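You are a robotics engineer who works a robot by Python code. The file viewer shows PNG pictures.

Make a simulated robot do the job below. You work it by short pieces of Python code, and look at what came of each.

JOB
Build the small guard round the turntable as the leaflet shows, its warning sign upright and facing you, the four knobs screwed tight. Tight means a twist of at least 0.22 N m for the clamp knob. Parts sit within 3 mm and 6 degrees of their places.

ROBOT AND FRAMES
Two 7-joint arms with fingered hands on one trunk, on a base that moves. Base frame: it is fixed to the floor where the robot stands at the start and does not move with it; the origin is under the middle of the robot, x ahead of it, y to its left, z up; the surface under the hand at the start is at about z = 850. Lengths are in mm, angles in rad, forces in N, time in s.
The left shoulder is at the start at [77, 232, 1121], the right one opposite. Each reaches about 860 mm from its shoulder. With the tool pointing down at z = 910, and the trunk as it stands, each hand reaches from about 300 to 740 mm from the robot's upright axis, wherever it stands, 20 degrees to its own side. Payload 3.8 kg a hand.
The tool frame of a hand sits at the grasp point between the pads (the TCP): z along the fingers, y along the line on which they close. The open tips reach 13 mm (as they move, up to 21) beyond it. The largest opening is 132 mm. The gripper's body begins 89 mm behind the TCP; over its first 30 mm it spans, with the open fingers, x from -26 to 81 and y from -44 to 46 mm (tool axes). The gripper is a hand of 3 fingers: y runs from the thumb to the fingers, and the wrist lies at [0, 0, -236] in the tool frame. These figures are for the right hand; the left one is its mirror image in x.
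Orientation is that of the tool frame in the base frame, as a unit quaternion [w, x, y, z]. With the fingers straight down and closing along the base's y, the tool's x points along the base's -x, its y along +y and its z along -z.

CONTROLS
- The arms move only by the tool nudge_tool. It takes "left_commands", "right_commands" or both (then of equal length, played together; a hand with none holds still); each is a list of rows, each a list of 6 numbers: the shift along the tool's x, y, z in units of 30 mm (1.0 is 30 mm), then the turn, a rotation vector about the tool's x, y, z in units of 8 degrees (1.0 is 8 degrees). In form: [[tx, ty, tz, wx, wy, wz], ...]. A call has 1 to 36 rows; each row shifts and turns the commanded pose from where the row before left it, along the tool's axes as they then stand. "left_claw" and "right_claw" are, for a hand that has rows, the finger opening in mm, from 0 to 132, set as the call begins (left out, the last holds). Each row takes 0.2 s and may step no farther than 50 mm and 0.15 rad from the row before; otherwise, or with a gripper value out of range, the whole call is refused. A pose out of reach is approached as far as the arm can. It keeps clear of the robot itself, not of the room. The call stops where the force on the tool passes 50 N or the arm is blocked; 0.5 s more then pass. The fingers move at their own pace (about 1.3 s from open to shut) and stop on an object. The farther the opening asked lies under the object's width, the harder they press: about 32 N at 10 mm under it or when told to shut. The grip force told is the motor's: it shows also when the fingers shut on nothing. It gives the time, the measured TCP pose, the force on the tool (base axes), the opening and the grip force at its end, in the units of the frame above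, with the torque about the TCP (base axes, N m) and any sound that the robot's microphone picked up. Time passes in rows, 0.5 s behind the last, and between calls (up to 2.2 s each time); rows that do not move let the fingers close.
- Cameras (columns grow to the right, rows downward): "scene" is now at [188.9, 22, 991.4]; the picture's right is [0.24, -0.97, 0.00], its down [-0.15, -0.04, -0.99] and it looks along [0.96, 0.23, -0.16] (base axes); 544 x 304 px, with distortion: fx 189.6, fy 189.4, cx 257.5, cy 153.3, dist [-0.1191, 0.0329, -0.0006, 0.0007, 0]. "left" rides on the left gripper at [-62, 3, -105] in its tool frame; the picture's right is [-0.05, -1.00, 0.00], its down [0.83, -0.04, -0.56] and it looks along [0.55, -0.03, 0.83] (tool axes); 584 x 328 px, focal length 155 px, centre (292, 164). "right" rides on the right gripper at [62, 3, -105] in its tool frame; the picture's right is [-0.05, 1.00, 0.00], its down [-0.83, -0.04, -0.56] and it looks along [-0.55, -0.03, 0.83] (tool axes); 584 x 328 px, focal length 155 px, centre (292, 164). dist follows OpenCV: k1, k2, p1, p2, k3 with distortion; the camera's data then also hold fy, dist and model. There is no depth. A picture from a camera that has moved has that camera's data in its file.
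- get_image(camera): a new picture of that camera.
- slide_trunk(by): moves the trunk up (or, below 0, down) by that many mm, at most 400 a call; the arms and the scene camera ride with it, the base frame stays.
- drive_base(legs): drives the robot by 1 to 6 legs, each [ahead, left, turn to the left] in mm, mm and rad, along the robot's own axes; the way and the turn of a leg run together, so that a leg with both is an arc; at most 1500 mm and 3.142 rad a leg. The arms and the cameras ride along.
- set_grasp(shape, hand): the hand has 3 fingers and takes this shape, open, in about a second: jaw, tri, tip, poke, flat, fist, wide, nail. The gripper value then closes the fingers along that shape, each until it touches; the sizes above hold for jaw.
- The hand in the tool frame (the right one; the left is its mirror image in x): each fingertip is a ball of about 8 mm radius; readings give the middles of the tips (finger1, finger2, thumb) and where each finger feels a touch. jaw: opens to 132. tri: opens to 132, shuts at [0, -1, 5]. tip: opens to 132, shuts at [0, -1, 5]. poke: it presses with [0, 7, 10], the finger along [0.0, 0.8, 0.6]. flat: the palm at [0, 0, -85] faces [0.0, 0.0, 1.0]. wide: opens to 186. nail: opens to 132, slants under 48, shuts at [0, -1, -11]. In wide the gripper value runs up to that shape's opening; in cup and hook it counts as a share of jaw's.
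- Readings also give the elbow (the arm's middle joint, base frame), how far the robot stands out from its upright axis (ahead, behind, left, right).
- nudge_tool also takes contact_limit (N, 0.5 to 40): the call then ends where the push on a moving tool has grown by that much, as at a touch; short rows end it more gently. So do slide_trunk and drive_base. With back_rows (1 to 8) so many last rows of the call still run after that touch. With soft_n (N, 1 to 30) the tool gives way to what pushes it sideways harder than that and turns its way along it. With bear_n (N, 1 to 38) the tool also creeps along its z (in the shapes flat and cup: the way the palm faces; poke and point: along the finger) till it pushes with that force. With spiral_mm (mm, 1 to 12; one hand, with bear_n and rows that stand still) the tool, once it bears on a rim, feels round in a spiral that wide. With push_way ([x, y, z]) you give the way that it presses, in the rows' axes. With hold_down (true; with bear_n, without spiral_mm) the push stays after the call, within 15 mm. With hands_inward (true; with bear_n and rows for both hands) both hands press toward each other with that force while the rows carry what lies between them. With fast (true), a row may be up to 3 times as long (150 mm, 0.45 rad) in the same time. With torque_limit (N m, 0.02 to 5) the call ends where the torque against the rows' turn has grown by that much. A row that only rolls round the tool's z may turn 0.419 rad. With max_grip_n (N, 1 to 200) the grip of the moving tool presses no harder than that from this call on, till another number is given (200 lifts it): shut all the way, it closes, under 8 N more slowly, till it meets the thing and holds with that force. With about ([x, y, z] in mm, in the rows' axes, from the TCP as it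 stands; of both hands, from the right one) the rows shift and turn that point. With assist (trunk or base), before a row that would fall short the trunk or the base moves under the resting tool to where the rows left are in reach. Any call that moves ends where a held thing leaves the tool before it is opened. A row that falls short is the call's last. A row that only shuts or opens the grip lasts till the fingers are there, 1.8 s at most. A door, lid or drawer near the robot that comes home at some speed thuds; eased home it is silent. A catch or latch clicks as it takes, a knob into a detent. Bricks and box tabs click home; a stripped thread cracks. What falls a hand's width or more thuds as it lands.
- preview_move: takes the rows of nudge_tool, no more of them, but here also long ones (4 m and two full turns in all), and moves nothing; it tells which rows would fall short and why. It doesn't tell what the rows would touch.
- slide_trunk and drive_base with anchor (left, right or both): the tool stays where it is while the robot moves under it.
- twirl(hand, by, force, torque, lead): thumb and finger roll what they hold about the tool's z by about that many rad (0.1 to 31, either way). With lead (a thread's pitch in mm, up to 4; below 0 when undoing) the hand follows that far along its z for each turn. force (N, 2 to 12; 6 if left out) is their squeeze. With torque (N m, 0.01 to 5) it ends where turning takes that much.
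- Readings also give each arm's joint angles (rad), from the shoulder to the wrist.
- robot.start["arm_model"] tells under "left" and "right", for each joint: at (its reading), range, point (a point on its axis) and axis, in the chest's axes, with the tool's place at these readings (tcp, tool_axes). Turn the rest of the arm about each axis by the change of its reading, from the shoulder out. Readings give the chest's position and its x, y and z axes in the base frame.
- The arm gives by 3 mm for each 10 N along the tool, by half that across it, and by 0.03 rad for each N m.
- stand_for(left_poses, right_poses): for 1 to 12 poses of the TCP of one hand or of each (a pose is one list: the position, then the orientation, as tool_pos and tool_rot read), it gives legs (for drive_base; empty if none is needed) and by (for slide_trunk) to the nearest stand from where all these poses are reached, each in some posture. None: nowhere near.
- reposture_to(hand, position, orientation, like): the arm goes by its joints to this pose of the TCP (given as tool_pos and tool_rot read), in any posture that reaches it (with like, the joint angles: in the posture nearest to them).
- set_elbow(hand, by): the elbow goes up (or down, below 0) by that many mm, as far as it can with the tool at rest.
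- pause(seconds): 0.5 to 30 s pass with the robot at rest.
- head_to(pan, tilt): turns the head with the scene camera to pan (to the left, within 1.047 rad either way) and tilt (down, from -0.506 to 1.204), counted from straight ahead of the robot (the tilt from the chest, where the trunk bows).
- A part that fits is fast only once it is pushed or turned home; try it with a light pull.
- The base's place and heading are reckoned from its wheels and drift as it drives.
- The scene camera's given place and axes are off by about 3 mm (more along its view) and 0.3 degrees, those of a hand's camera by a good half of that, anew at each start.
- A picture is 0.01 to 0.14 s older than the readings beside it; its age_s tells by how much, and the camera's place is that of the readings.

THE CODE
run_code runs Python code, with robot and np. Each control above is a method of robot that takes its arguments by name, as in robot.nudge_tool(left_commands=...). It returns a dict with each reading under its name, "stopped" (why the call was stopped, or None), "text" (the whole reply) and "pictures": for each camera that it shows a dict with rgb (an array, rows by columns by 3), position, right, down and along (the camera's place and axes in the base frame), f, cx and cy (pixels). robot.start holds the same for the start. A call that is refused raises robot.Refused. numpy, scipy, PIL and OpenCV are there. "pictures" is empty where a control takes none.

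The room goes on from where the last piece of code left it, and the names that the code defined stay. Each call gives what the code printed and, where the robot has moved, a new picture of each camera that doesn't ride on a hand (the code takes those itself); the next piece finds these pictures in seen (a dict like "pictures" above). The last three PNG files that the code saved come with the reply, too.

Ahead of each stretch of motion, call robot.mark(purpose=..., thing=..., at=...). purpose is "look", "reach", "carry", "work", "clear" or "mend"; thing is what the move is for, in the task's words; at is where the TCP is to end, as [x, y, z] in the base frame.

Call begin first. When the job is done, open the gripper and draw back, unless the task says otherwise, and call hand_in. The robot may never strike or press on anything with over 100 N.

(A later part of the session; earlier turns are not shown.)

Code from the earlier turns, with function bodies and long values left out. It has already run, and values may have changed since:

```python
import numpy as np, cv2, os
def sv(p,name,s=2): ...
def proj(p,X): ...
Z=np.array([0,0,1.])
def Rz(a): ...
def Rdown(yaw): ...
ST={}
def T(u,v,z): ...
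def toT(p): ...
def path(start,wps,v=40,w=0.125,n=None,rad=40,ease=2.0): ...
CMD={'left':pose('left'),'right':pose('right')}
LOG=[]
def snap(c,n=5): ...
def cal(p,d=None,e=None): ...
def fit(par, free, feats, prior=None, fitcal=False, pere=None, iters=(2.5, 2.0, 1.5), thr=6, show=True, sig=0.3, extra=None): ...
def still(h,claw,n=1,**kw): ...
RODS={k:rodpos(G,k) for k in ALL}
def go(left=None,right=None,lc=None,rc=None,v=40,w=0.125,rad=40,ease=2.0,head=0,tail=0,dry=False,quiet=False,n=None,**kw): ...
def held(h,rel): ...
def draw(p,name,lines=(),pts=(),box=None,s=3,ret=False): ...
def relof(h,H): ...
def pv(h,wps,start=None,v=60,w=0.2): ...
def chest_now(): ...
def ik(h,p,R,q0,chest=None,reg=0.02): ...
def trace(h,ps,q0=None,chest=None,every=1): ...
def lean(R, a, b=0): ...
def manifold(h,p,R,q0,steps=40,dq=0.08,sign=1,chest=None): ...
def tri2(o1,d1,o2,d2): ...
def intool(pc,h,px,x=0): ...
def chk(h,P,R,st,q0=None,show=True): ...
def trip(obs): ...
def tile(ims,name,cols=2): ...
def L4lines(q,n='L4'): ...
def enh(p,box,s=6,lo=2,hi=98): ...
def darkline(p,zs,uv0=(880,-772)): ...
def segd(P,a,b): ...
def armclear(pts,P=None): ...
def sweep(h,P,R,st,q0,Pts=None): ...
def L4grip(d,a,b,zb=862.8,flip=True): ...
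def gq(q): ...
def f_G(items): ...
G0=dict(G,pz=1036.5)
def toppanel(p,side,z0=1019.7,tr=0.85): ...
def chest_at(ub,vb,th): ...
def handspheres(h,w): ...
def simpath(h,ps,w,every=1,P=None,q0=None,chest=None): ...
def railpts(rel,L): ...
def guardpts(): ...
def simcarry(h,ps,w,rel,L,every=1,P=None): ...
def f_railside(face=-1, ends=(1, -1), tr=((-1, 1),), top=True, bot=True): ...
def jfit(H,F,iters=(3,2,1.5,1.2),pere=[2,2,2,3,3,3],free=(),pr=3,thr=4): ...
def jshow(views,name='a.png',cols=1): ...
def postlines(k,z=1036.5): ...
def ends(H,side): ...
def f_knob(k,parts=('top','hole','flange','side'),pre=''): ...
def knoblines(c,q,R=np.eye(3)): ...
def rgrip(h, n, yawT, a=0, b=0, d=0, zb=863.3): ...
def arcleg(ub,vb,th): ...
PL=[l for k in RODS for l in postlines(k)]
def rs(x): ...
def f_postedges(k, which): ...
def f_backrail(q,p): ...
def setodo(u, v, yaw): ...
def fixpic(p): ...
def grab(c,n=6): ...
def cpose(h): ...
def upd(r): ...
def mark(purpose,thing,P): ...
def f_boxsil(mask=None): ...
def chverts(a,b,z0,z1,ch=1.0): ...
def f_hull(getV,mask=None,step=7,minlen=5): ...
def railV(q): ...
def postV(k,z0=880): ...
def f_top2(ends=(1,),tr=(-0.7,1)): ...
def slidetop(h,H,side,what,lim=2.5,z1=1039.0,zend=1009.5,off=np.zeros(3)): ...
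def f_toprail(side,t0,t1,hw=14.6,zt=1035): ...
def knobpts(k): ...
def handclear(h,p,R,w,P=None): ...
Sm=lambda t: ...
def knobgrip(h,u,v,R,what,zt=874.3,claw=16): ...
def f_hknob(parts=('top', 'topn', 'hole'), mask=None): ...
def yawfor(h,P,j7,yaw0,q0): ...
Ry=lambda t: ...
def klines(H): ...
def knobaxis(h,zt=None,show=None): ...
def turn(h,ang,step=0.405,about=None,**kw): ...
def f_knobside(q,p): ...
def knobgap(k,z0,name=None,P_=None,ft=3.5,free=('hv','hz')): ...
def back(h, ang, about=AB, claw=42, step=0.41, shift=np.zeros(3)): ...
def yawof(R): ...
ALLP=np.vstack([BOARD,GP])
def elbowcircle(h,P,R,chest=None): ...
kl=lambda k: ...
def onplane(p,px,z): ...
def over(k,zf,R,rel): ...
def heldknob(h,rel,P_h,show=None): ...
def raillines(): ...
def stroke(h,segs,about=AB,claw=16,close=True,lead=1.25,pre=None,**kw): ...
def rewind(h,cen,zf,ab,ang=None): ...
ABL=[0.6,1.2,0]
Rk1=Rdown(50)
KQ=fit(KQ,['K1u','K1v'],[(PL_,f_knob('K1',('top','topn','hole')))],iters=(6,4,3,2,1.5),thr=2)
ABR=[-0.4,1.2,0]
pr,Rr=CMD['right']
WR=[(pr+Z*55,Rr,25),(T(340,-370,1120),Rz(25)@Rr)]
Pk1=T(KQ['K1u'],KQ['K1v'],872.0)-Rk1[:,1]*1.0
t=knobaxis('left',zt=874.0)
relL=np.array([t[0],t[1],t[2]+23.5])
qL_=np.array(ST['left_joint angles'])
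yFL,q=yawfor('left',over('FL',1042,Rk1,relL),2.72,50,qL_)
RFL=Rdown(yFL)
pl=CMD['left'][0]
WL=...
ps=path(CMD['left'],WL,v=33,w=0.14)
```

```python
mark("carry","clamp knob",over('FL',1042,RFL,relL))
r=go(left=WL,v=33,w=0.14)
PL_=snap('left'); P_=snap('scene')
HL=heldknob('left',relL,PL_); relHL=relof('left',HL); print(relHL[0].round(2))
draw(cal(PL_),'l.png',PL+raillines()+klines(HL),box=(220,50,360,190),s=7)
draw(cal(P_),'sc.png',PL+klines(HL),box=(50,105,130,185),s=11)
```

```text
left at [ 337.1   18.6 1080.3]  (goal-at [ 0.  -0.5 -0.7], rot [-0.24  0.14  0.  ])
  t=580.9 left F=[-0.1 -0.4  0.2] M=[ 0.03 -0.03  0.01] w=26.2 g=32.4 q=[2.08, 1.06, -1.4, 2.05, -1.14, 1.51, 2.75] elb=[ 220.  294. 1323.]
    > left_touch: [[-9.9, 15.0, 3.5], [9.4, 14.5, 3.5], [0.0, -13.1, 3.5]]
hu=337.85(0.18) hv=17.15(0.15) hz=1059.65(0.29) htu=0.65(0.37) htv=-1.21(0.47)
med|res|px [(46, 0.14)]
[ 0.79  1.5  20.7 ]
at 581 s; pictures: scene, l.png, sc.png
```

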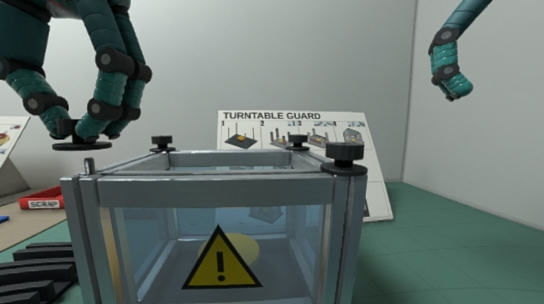

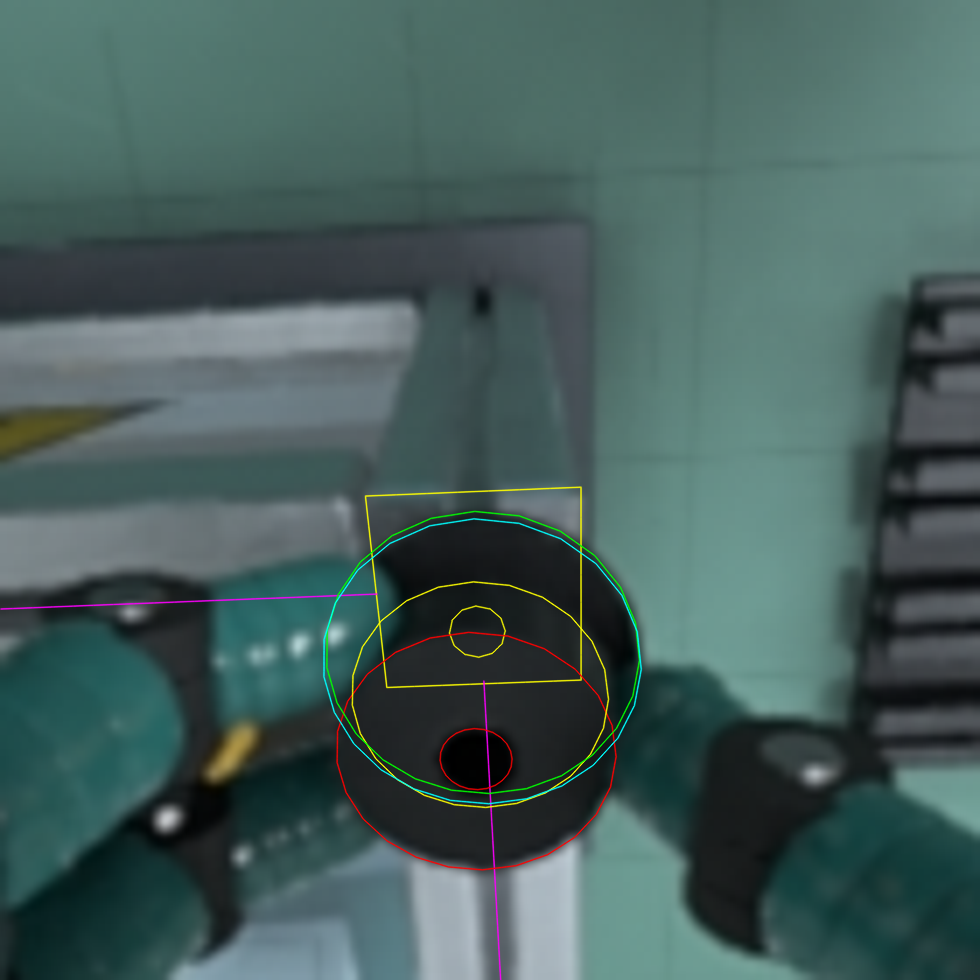

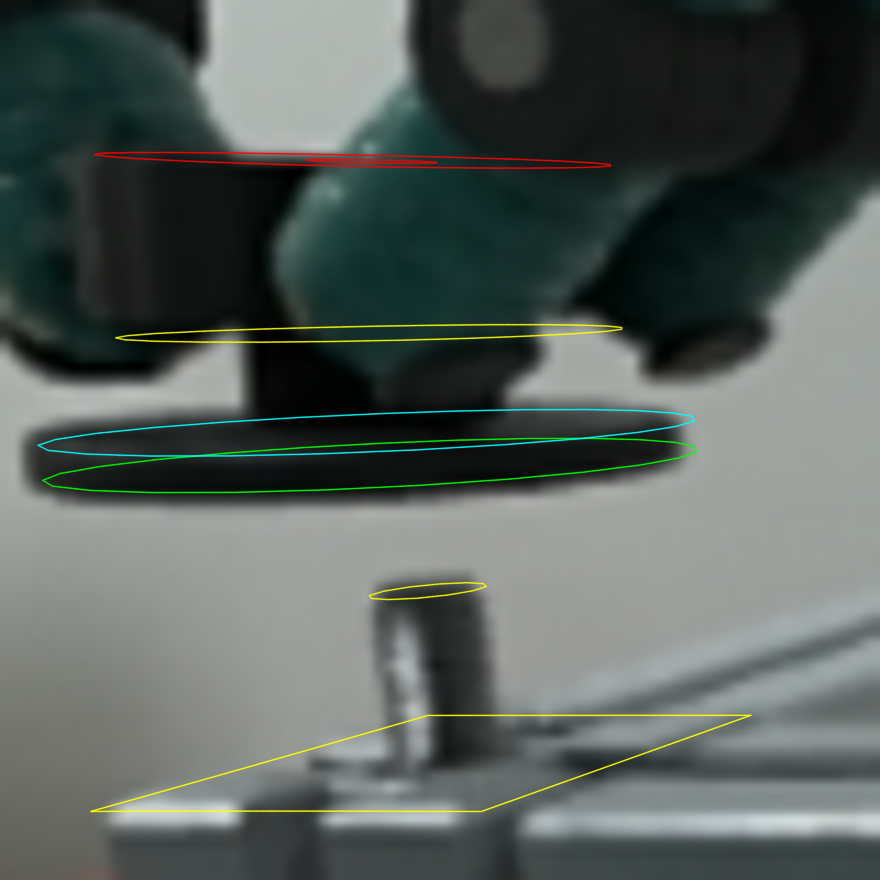

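```python
pl,Rl=CMD['left']; d=T(0.85,-1.0,0)
mark("carry","clamp knob",pl+d-Z*17)
r=go(left=[(pl+d-Z*4,Rl,1.5),(pl+d-Z*20,Rl)],v=3.0,ease=1.0,contact_limit=5)
print(r['stopped']); c,Rh=held('left',relHL); print(toT(c).round(1))
H=knobgap('FL',c[2],'gap.png',free=('hv','hz'))
```

```text
left at [ 337.2   17.6 1062.6]  (goal-at [ 0.8 -0.  -2.3], rot [-0.06  0.14 -0.  ])
  t=582.6 left F=[-0.2 -2.3  4.5] M=[-0.14 -0.01  0.  ] w=26.3 g=32.3 q=[2.05, 1.05, -1.42, 2.07, -1.18, 1.48, 2.77] elb=[ 228.  293. 1316.]
    > left_touch: [[-8.9, 13.3, 4.6], [9.1, 15.3, 4.1], [-0.2, -14.2, 3.4]]
None
[ 337.9   16.1 1042. ]
hv=16.40(0.15) hz=1041.79(0.08)
med|res|px [(26, 0.28)]
at 583 s; pictures: scene, gap.png
```

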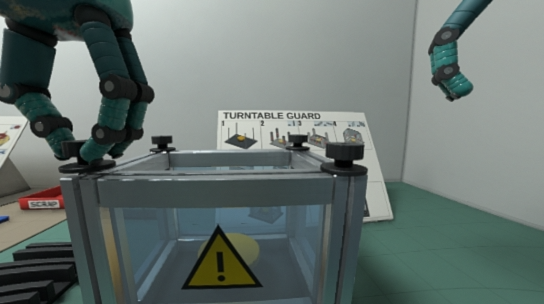

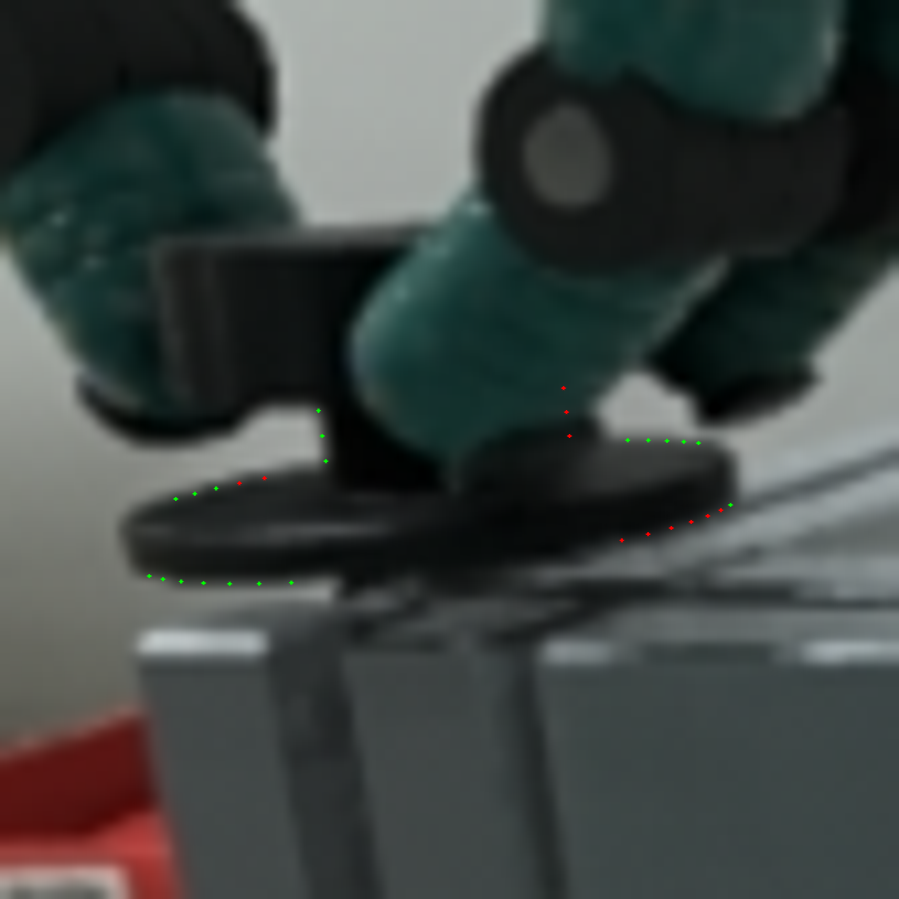

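```python
rr=robot.preview_move(left_commands=[[0,0,0,0,0,float(0.4/np.radians(8))]]*14); ok='every row is in reach' in rr['text']; print(rr['text'][:200])
if ok:
    mark("work","clamp knob",CMD['left'][0]-Z*1.5)
    r=stroke('left',[(5.6,0.4)],about=[0.8,1.5,0],close=False,lead=0,bear_n=3,torque_limit=0.15)
    H=knobgap('FL',1040.9,None,free=('hv','hz'))
    if not r['stopped']:
        zf=H['hz']; cen=T(338.2,16.2,0)
        pre=rewind('left',cen,zf,ABL)
        H=knobgap('FL',1040.9,'gap.png',free=('hv','hz'))
```

```text
every row is in reach
left fingertips at the last pose, as now bent (base frame): [[323.0, 115.0, 1055.0], [337.0, 134.0, 1055.0], [299.0, 147.0, 1056.0]]
  t=586.5 left F=[-2.4  0.9  2.3] M=[-0.04 -0.06  0.02] w=25.7 g=31.1 q=[1.6, 0.86, -0.83, 2.06, -1.38, 1.92, -2.7] elb=[ 265.  288. 1191.]
    > left_touch: [[-8.9, 14.5, 4.1], [10.0, 13.7, 4.1], [0.0, -14.0, 3.8]]
   stopped None | j7 turned 5.47 rad, dz -1.98, at [ 337.1   17.4 1060.7] tilt [ 0.1  -0.03] tips [[-11.6, 18.4, 4.1], [11.6, 18.0, 4.2], [0.1, -20.1, 3.8]]
hv=16.68(0.14) hz=1040.65(0.06)
med|res|px [(30, 0.14)]
  t=591.2 left F=[ 1.1 -0.4 -0.9] M=[-0.01  0.    0.  ] w=41.6 g=0.1 q=[2.21, 1.06, -1.6, 2.07, -1.11, 1.37, 2.65] elb=[ 216.  284. 1344.]
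   at [ 339.6   16.5 1060.6]
   knob top in tool [ 0.4   1.39 -2.38] world [ 339.8   15.1 1039.5]
hv=16.39(0.15) hz=1040.77(0.07)
med|res|px [(27, 0.16)]
at 591 s; pictures: scene, gap.png
```

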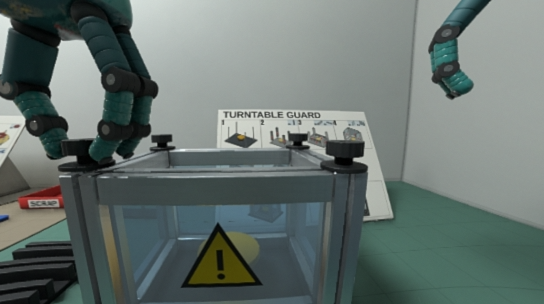

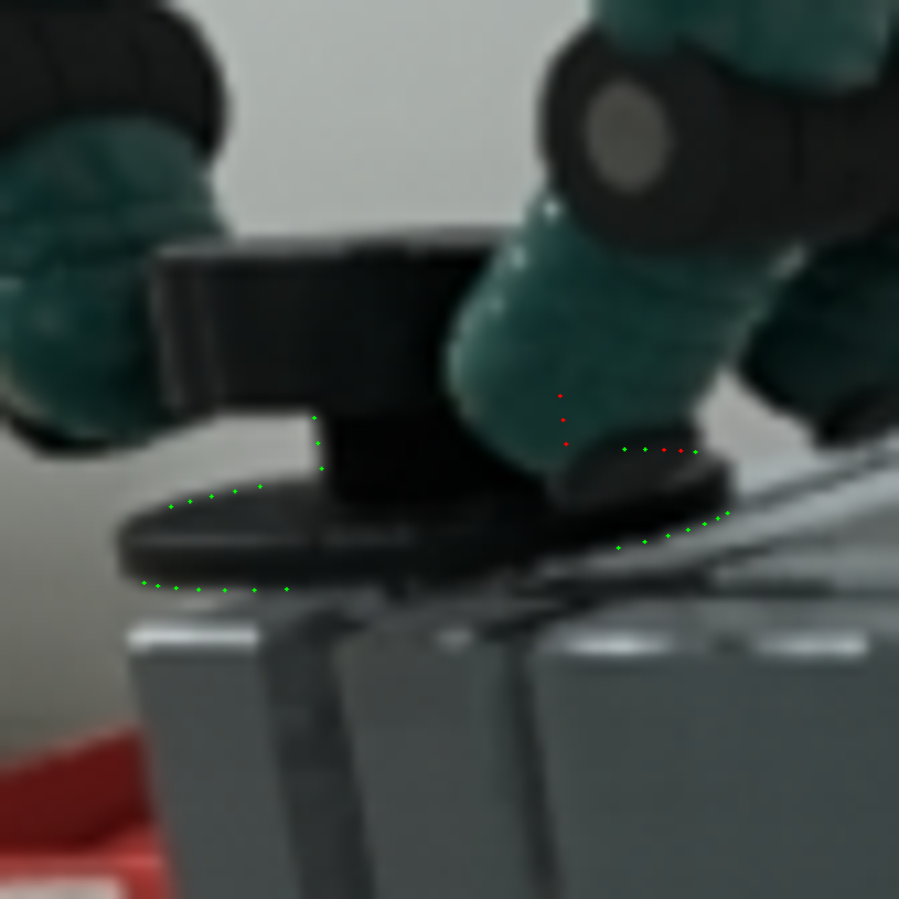

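```python
zf=1040.72
for i in range(3):
    kw=dict(bear_n=2,lead=0) if i==0 else dict(max_grip_n=14)
    r=stroke('left',[(5.58,0.4)],about=ABL,pre=pre,torque_limit=0.15,**kw)
    H=knobgap('FL',zf-1.1,'gap%d.png'%i if i==2 else None,free=('hv','hz')); 
    if r['stopped'] or abs(H['hz']-(zf-1.1))>0.7: print('break'); break
    zf=H['hz']
    pre=rewind('left',cen,zf,ABL,ang=5.6)
```

```text
t=596.5 left F=[0.2 2.7 2.1] M=[-0.04 -0.02  0.05] w=26.1 g=32.1 q=[1.66, 0.91, -0.91, 2.06, -1.35, 1.84, -2.76] elb=[ 262.  294. 1205.]
    > left_touch: [[-8.0, 15.7, 5.5], [8.1, 15.4, 3.4], [-1.9, -14.3, 2.6]]
   stopped None | j7 turned 5.41 rad, dz -3.19, at [ 337.4   17.1 1057.4] tilt [0.13 0.11] tips [[-11.7, 19.6, 5.1], [11.0, 19.0, 4.1], [-0.4, -19.0, 2.5]]
hv=16.71(0.15) hz=1039.43(0.07)
med|res|px [(29, 0.19)]
  t=601.2 left F=[-0.3 -0.4 -0.8] M=[ 0.   -0.02 -0.01] w=41.1 g=0.0 q=[2.14, 1.05, -1.53, 2.06, -1.14, 1.41, 2.69] elb=[ 219.  289. 1335.]
   at [ 338.5   18.8 1060.4]
   knob top in tool [ 1.05  1.8  -1.72] world [ 339.3   16.9 1038.6]
  t=605.1 left F=[-1.4 -1.5  0.2] M=[ 0.01 -0.05  0.03] w=24.1 g=13.7 q=[1.71, 0.93, -0.97, 2.06, -1.32, 1.8, -2.75] elb=[ 257.  293. 1220.]
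    > left_touch: [[-8.7, 14.2, 4.2], [9.5, 14.1, 5.4], [-0.9, -14.4, 4.6]]
   stopped None | j7 turned 5.44 rad, dz -1.81, at [ 336.2   16.7 1058.6] tilt [0.05 0.11] tips [[-11.9, 19.4, 5.5], [12.3, 18.9, 5.0], [0.7, -20.2, 4.0]]
hv=16.77(0.13) hz=1038.53(0.08)
med|res|px [(28, 0.18)]
  t=609.5 left F=[-0.5 -1.1  0.4] M=[0.01 0.02 0.01] w=42.4 g=0.1 q=[2.14, 1.05, -1.53, 2.06, -1.15, 1.41, 2.71] elb=[ 218.  290. 1332.]
   at [ 338.9   19.3 1060. ]
   knob top in tool [-0.1   2.59 -1.29] world [ 338.5   16.8 1037.8]
  t=613.2 left F=[-2.4  0.3  0.3] M=[0.02 0.02 0.01] w=25.5 g=14.2 q=[1.74, 0.95, -1.03, 2.06, -1.31, 1.75, -2.75] elb=[ 252.  298. 1234.]
    > left_touch: [[-9.4, 15.4, 4.9], [8.1, 14.5, 4.1], [0.8, -15.4, 3.6]]
   stopped None | j7 turned 5.46 rad, dz -1.16, at [ 337.4   16.4 1058.9] tilt [-0.33  0.4 ] tips [[-11.9, 19.8, 4.8], [11.9, 18.6, 4.6], [0.3, -21.1, 2.6]]
hv=16.65(0.15) hz=1037.30(0.08)
med|res|px [(30, 0.24)]
  t=617.5 left F=[ 0.3 -0.  -0.1] M=[-0.03 -0.01 -0.01] w=42.6 g=0.1 q=[2.22, 1.05, -1.63, 2.06, -1.1, 1.35, 2.7] elb=[ 214.  283. 1347.]
   at [ 338.7   16.1 1058.6]
   knob top in tool [ 0.53  1.08 -1.57] world [ 339.1   15.  1036.6]
at 617 s; pictures: scene, gap2.png
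```

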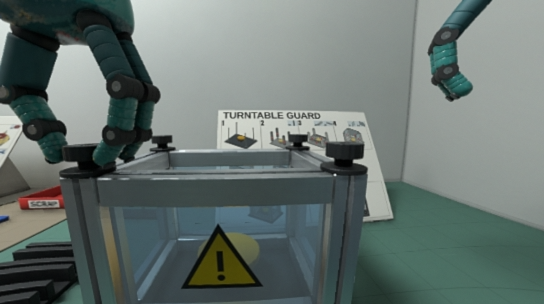

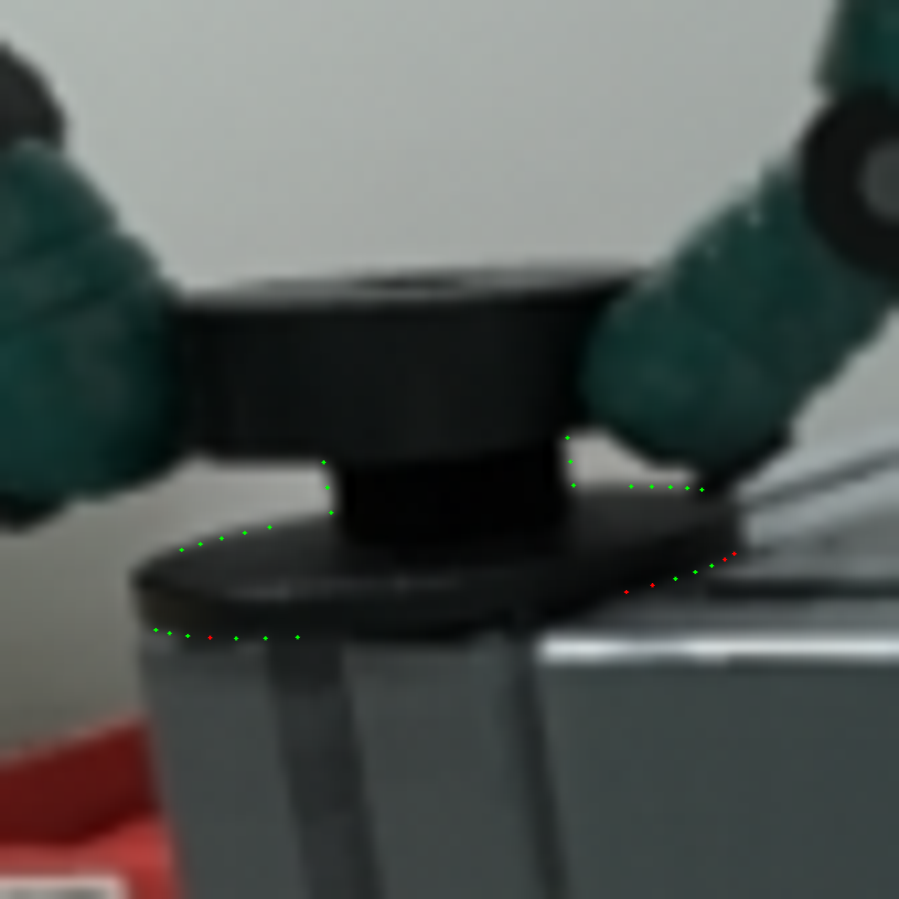

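```python
r=stroke('left',[(2.7,0.3),(2.2,0.12)],about=ABL,pre=pre,torque_limit=0.12,max_grip_n=14)
H=knobgap('FL',1036.6,'gap.png',free=('hv','hz'))
if r['stopped']:
    m0=r['left_ft_torque'][2]; print('m0',m0)
    room=min(0.8,ST['left_joint angles'][6]+2.9)
    r=stroke('left',[(room,0.04)],about=ABL,torque_limit=float(np.clip(0.39-m0,0.2,0.55)),max_grip_n=200,lead=0)
```

```text
t=622.2 left F=[-2.2 -1.6 -0.1] M=[-0.02  0.01  0.07] w=25.1 g=14.2 q=[1.9, 1.01, -1.21, 2.07, -1.24, 1.62, -0.72] elb=[ 245.  297. 1274.]
    > left_touch: [[-7.9, 15.4, 4.6], [8.9, 14.3, 4.0], [-1.1, -14.3, 3.7]]
    > stopped in row 18 (left hand): the torque grew by the amount asked; the commanded pose is now the measured one
   stopped stopped in row 18 (left hand): the torque grew by the amount asked; the commanded pose is now the measured one | j7 turned 3.42 rad, dz 0.21, at [ 338.4   15.2 1058.8] tilt [-0.26  0.25] tips [[-11.4, 19.4, 5.6], [12.0, 19.2, 5.4], [0.2, -19.6, 4.4]]
hv=16.66(0.15) hz=1036.58(0.10)
med|res|px [(24, 0.31)]
m0 0.07
  t=628.1 left F=[-1.1  0.3  0.6] M=[-0.02 -0.05  0.28] w=24.4 g=27.7 q=[1.86, 0.99, -1.15, 2.08, -1.27, 1.66, -1.22] elb=[ 247.  297. 1263.]
    > left_touch: [[-9.3, 14.8, 5.7], [8.9, 14.4, 4.4], [0.3, -13.5, 3.5]]
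    > stopped in row 16 (left hand): the torque grew by the amount asked; the commanded pose is now the measured one
   stopped stopped in row 16 (left hand): the torque grew by the amount asked; the commanded pose is now the measured one | j7 turned 0.50 rad, dz 0.11, at [ 334.8   15.6 1058.9] tilt [0.03 0.67] tips [[-11.4, 19.4, 5.6], [11.8, 18.0, 5.1], [-0.1, -18.2, 2.8]]
at 628 s; pictures: scene, gap.png
```

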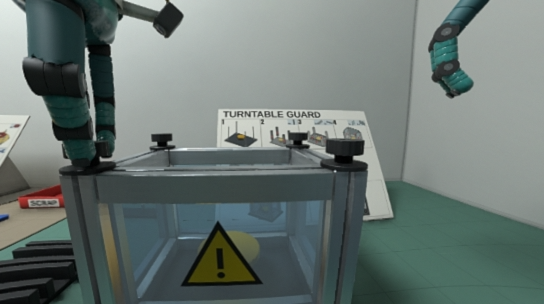

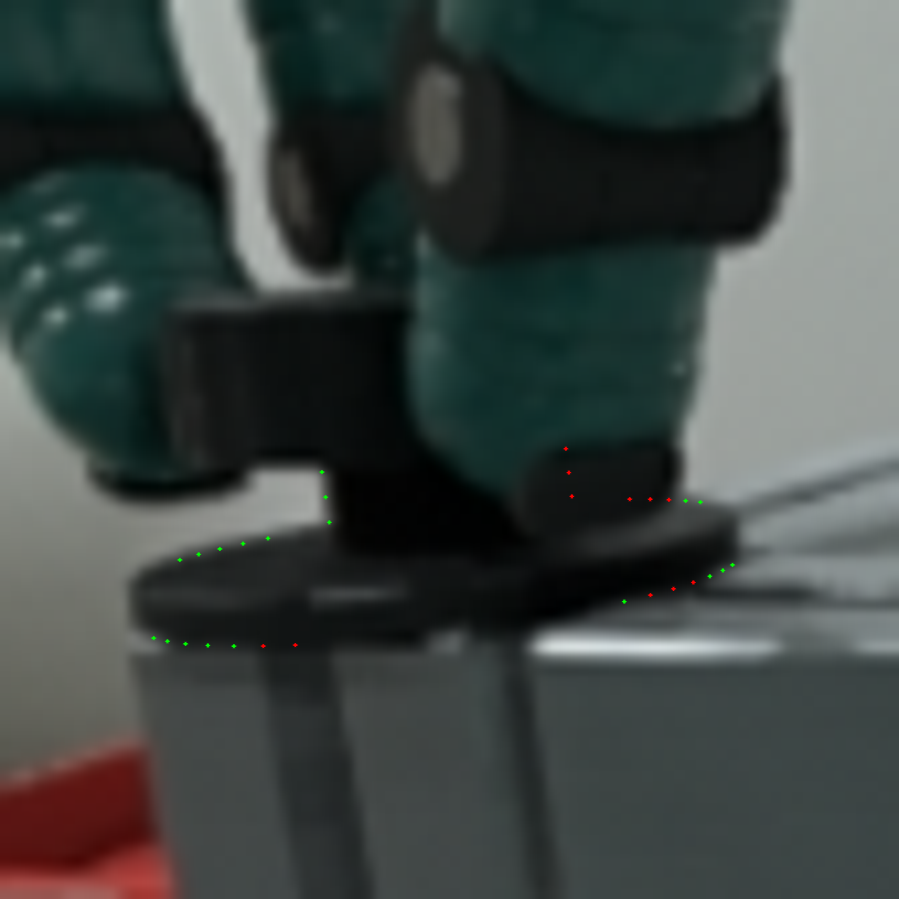

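```python
pl,Rl=CMD['left']; print(yawof(Rl))
WL=[(pl+Z*55,Rl,25),(T(320,190,1120),Rl)]
if go(left=WL,v=28,dry=True):
    mark("clear","clamp knob",T(320,190,1120))
    r=go(left=WL,v=28,lc=60,head=1)
P_=snap('scene'); PL_=snap('left'); PR_=snap('right')
for k in RODS: print(k,end=' '); H=knobgap(k,1036.8,None,P_=P_,free=('hv','hz'))
sv(P_,'sc.png'); sv(PL_,'l.png'); sv(PR_,'r.png')
print([l for t in LOG[-70:] for l in t.split('\n') if 'sound' in l.lower() or 'crack' in l.lower() or 'thud' in l.lower() or 'click' in l.lower()])
```

```text
-36.93134221808168
10 rows: every row is in reach
 left at [ 323.7  190.1 1119.1]  (goal-at [-3.7 -0.1  0.9], rot [ 0.15 -0.06  0.57])
  t=631.7 left F=[0.1 0.4 0.3] M=[-0.01  0.03  0.02] w=59.7 g=0.1 q=[1.76, 1.48, -1.0, 2.03, -1.15, 1.82, -1.71] elb=[ 118.  392. 1268.]
FL hv=16.45(0.13) hz=1036.81(0.08)
med|res|px [(28, 0.22)]
FR hv=-203.70(0.14) hz=1037.39(0.08)
med|res|px [(29, 0.22)]
BL hv=18.21(0.28) hz=1036.31(0.14)
med|res|px [(30, 0.24)]
BR hv=-202.27(0.31) hz=1036.85(0.12)
med|res|px [(30, 0.11)]
[]
at 632 s; pictures: scene, sc.png, l.png, r.png
```

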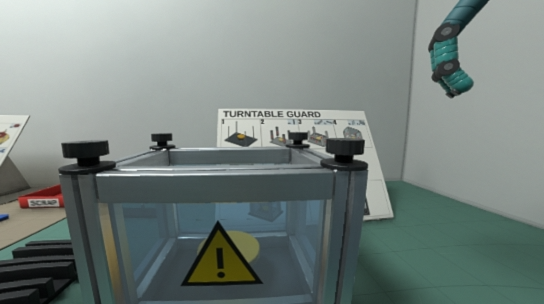

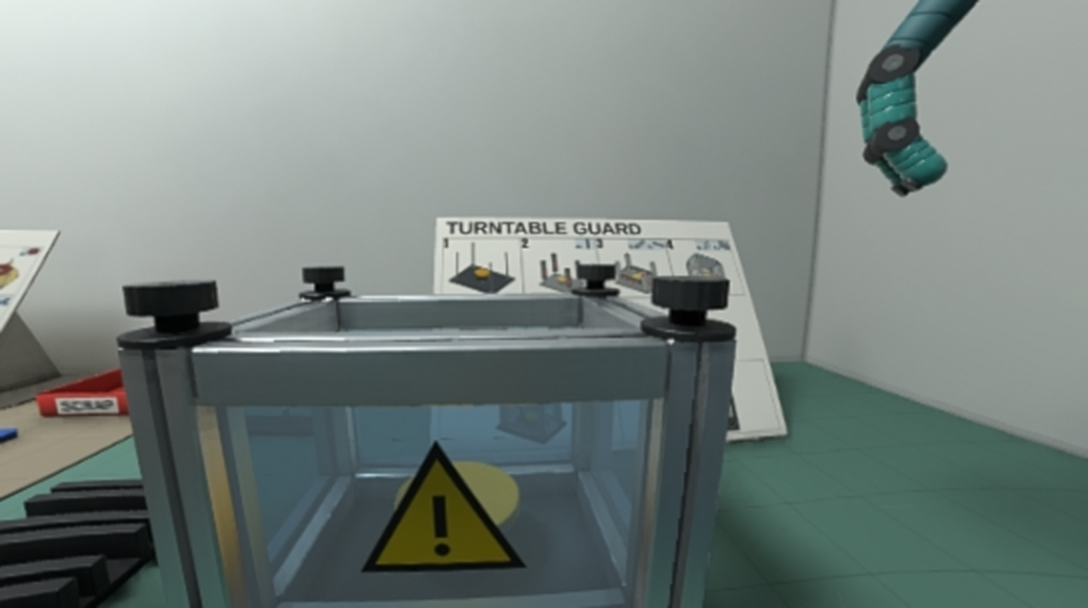

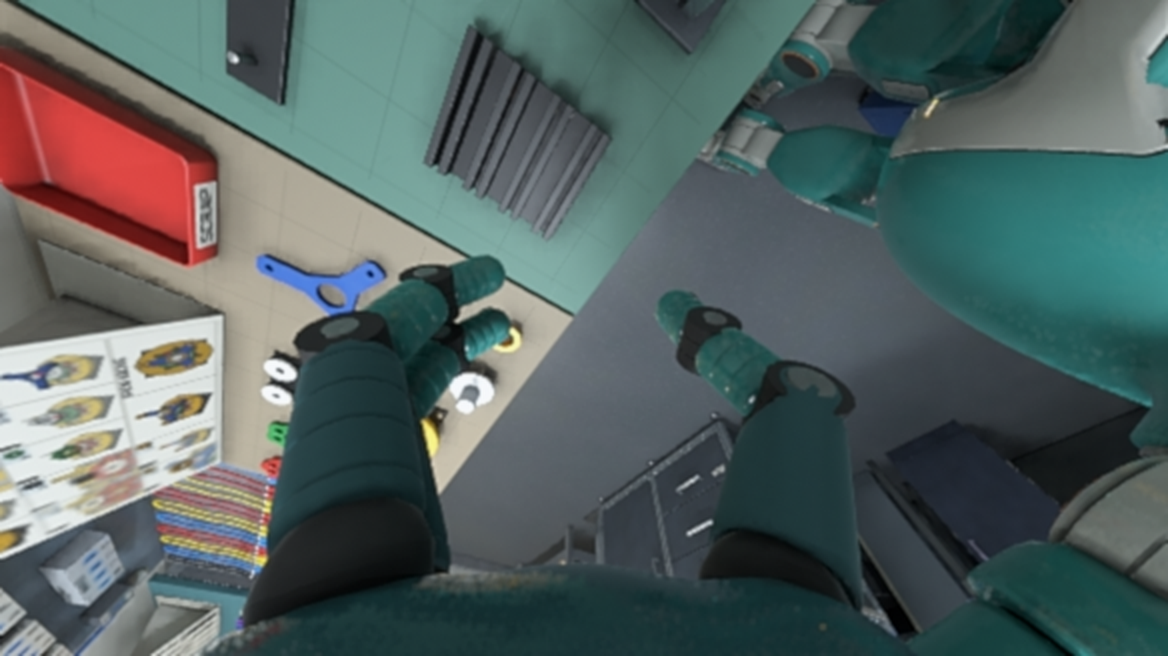

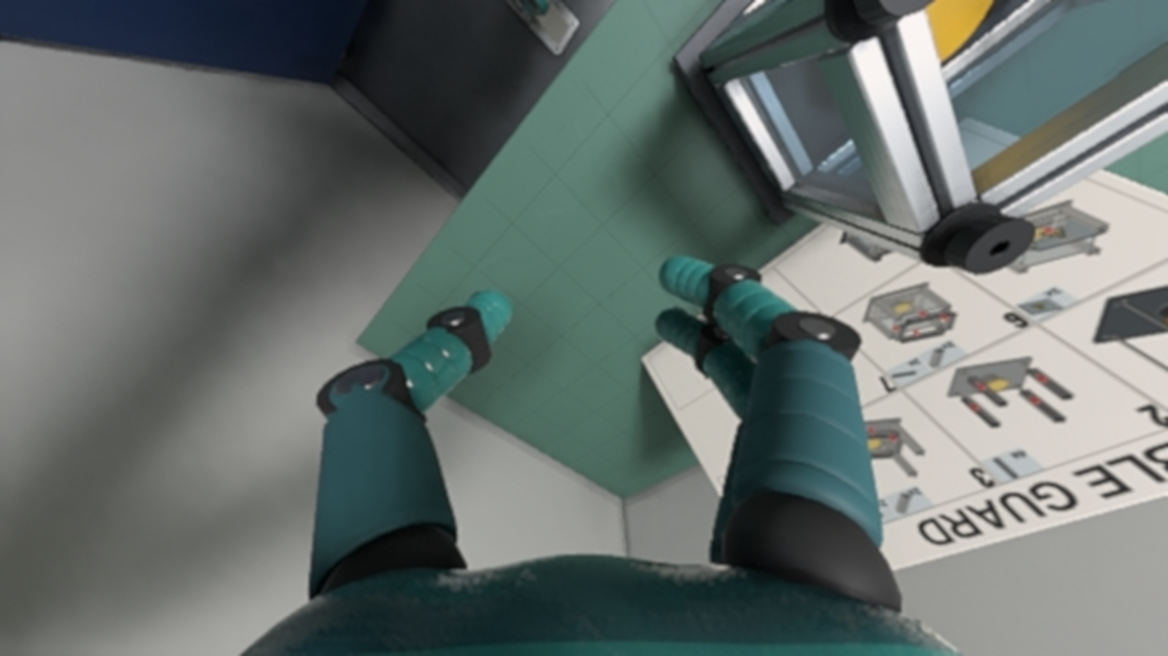

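```python
from PIL import Image
ims=[]
for k in ('FL','BL','BR','FR'):
    c=RODS[k]*[1,1,0]+Z*1040; uv=proj(cal(P_),c[None])[0]; r_=int(42*190/np.linalg.norm(c-P_['position'])*1.1)
    im=Image.fromarray(np.clip(P_['rgb'],0,255).astype(np.uint8)).crop((int(uv[0]-r_),int(uv[1]-r_),int(uv[0]+r_),int(uv[1]+r_))).resize((500,500),Image.BICUBIC)
    ims.append(np.clip(255*(np.array(im)/255.)**0.65,0,255).astype(np.uint8))
Image.fromarray(np.vstack([np.hstack(ims[1:3]),np.hstack([ims[0],ims[3]])])).save('corners.png')
g=fit(dict(G0),['u','v','yaw'],[(P_,f_G([('FL','sil',930,1010),('FR','sil',930,1010)]))],prior={'yaw':0.3},iters=(2,1.5,1.2),thr=4)
draw(cal(PR_),'r.png',PL+raillines(),box=(320,0,584,170),s=4)
print(ST['left_gripper_width'],ST['right_gripper_width'])
```

```text
u=413.63(0.13) v=-93.09(0.09) yaw=0.10(0.23)
med|res|px [(27, 0.16)]
59.7 59.5
at 632 s; pictures: corners.png, r.png
```

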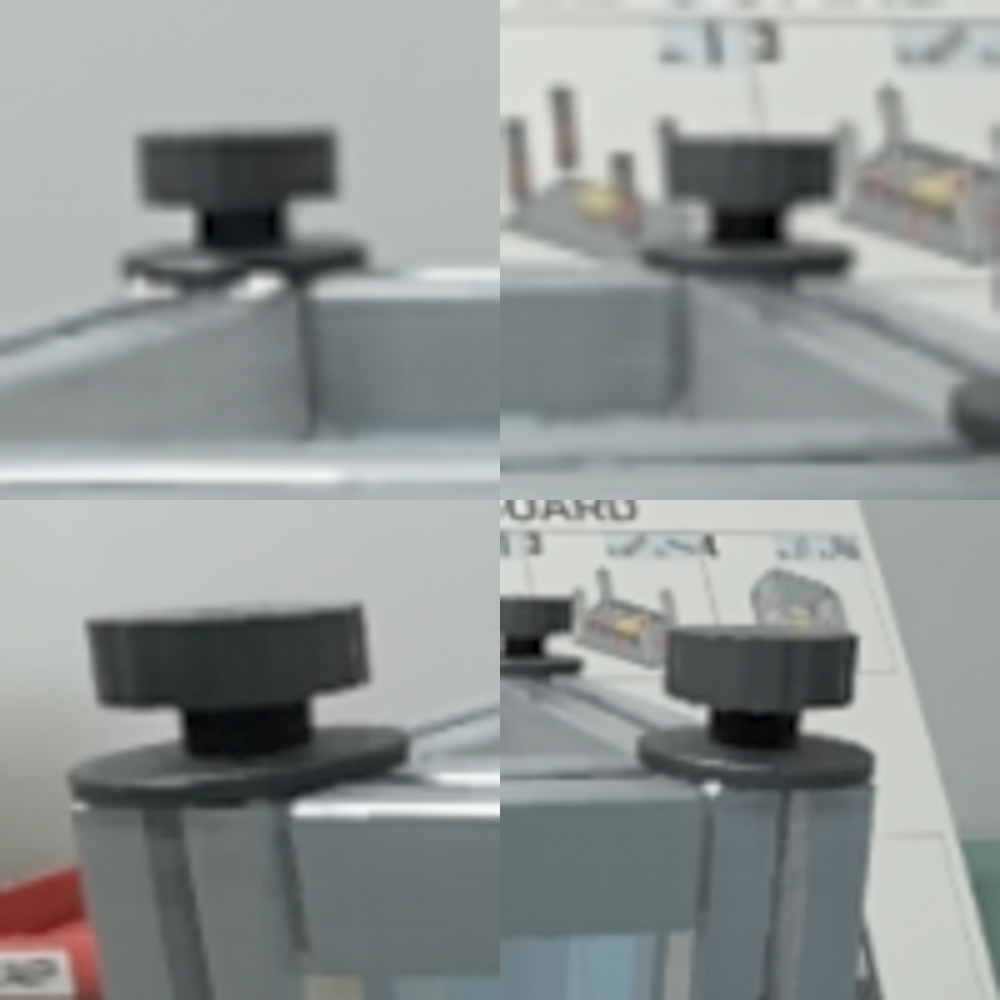

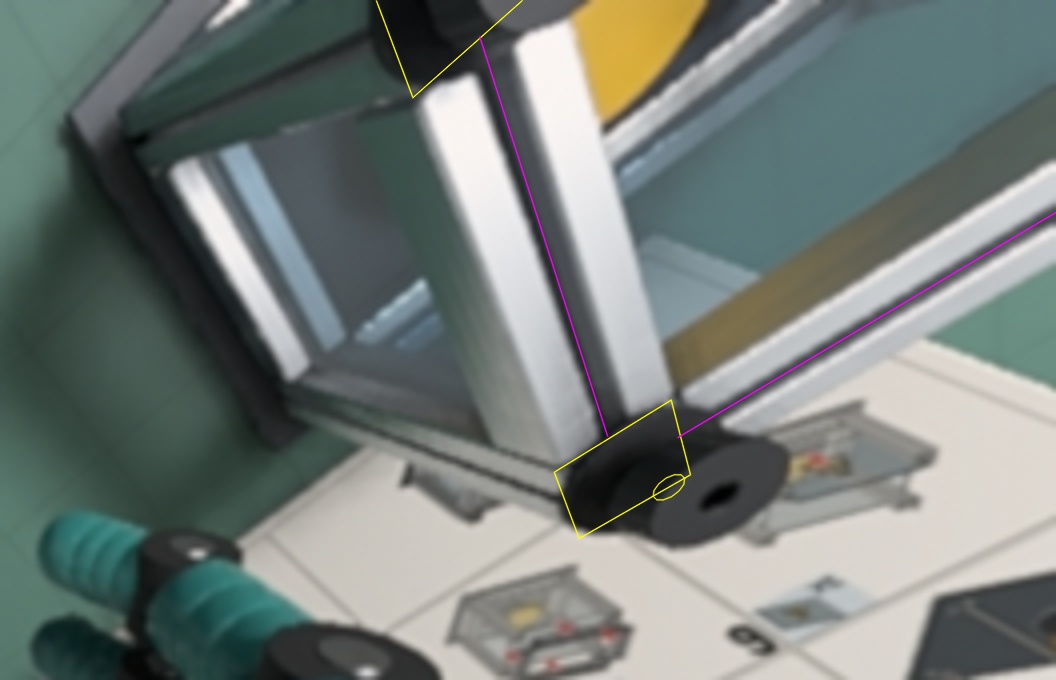

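Request:
hand_in()

```text
Handed in.
```

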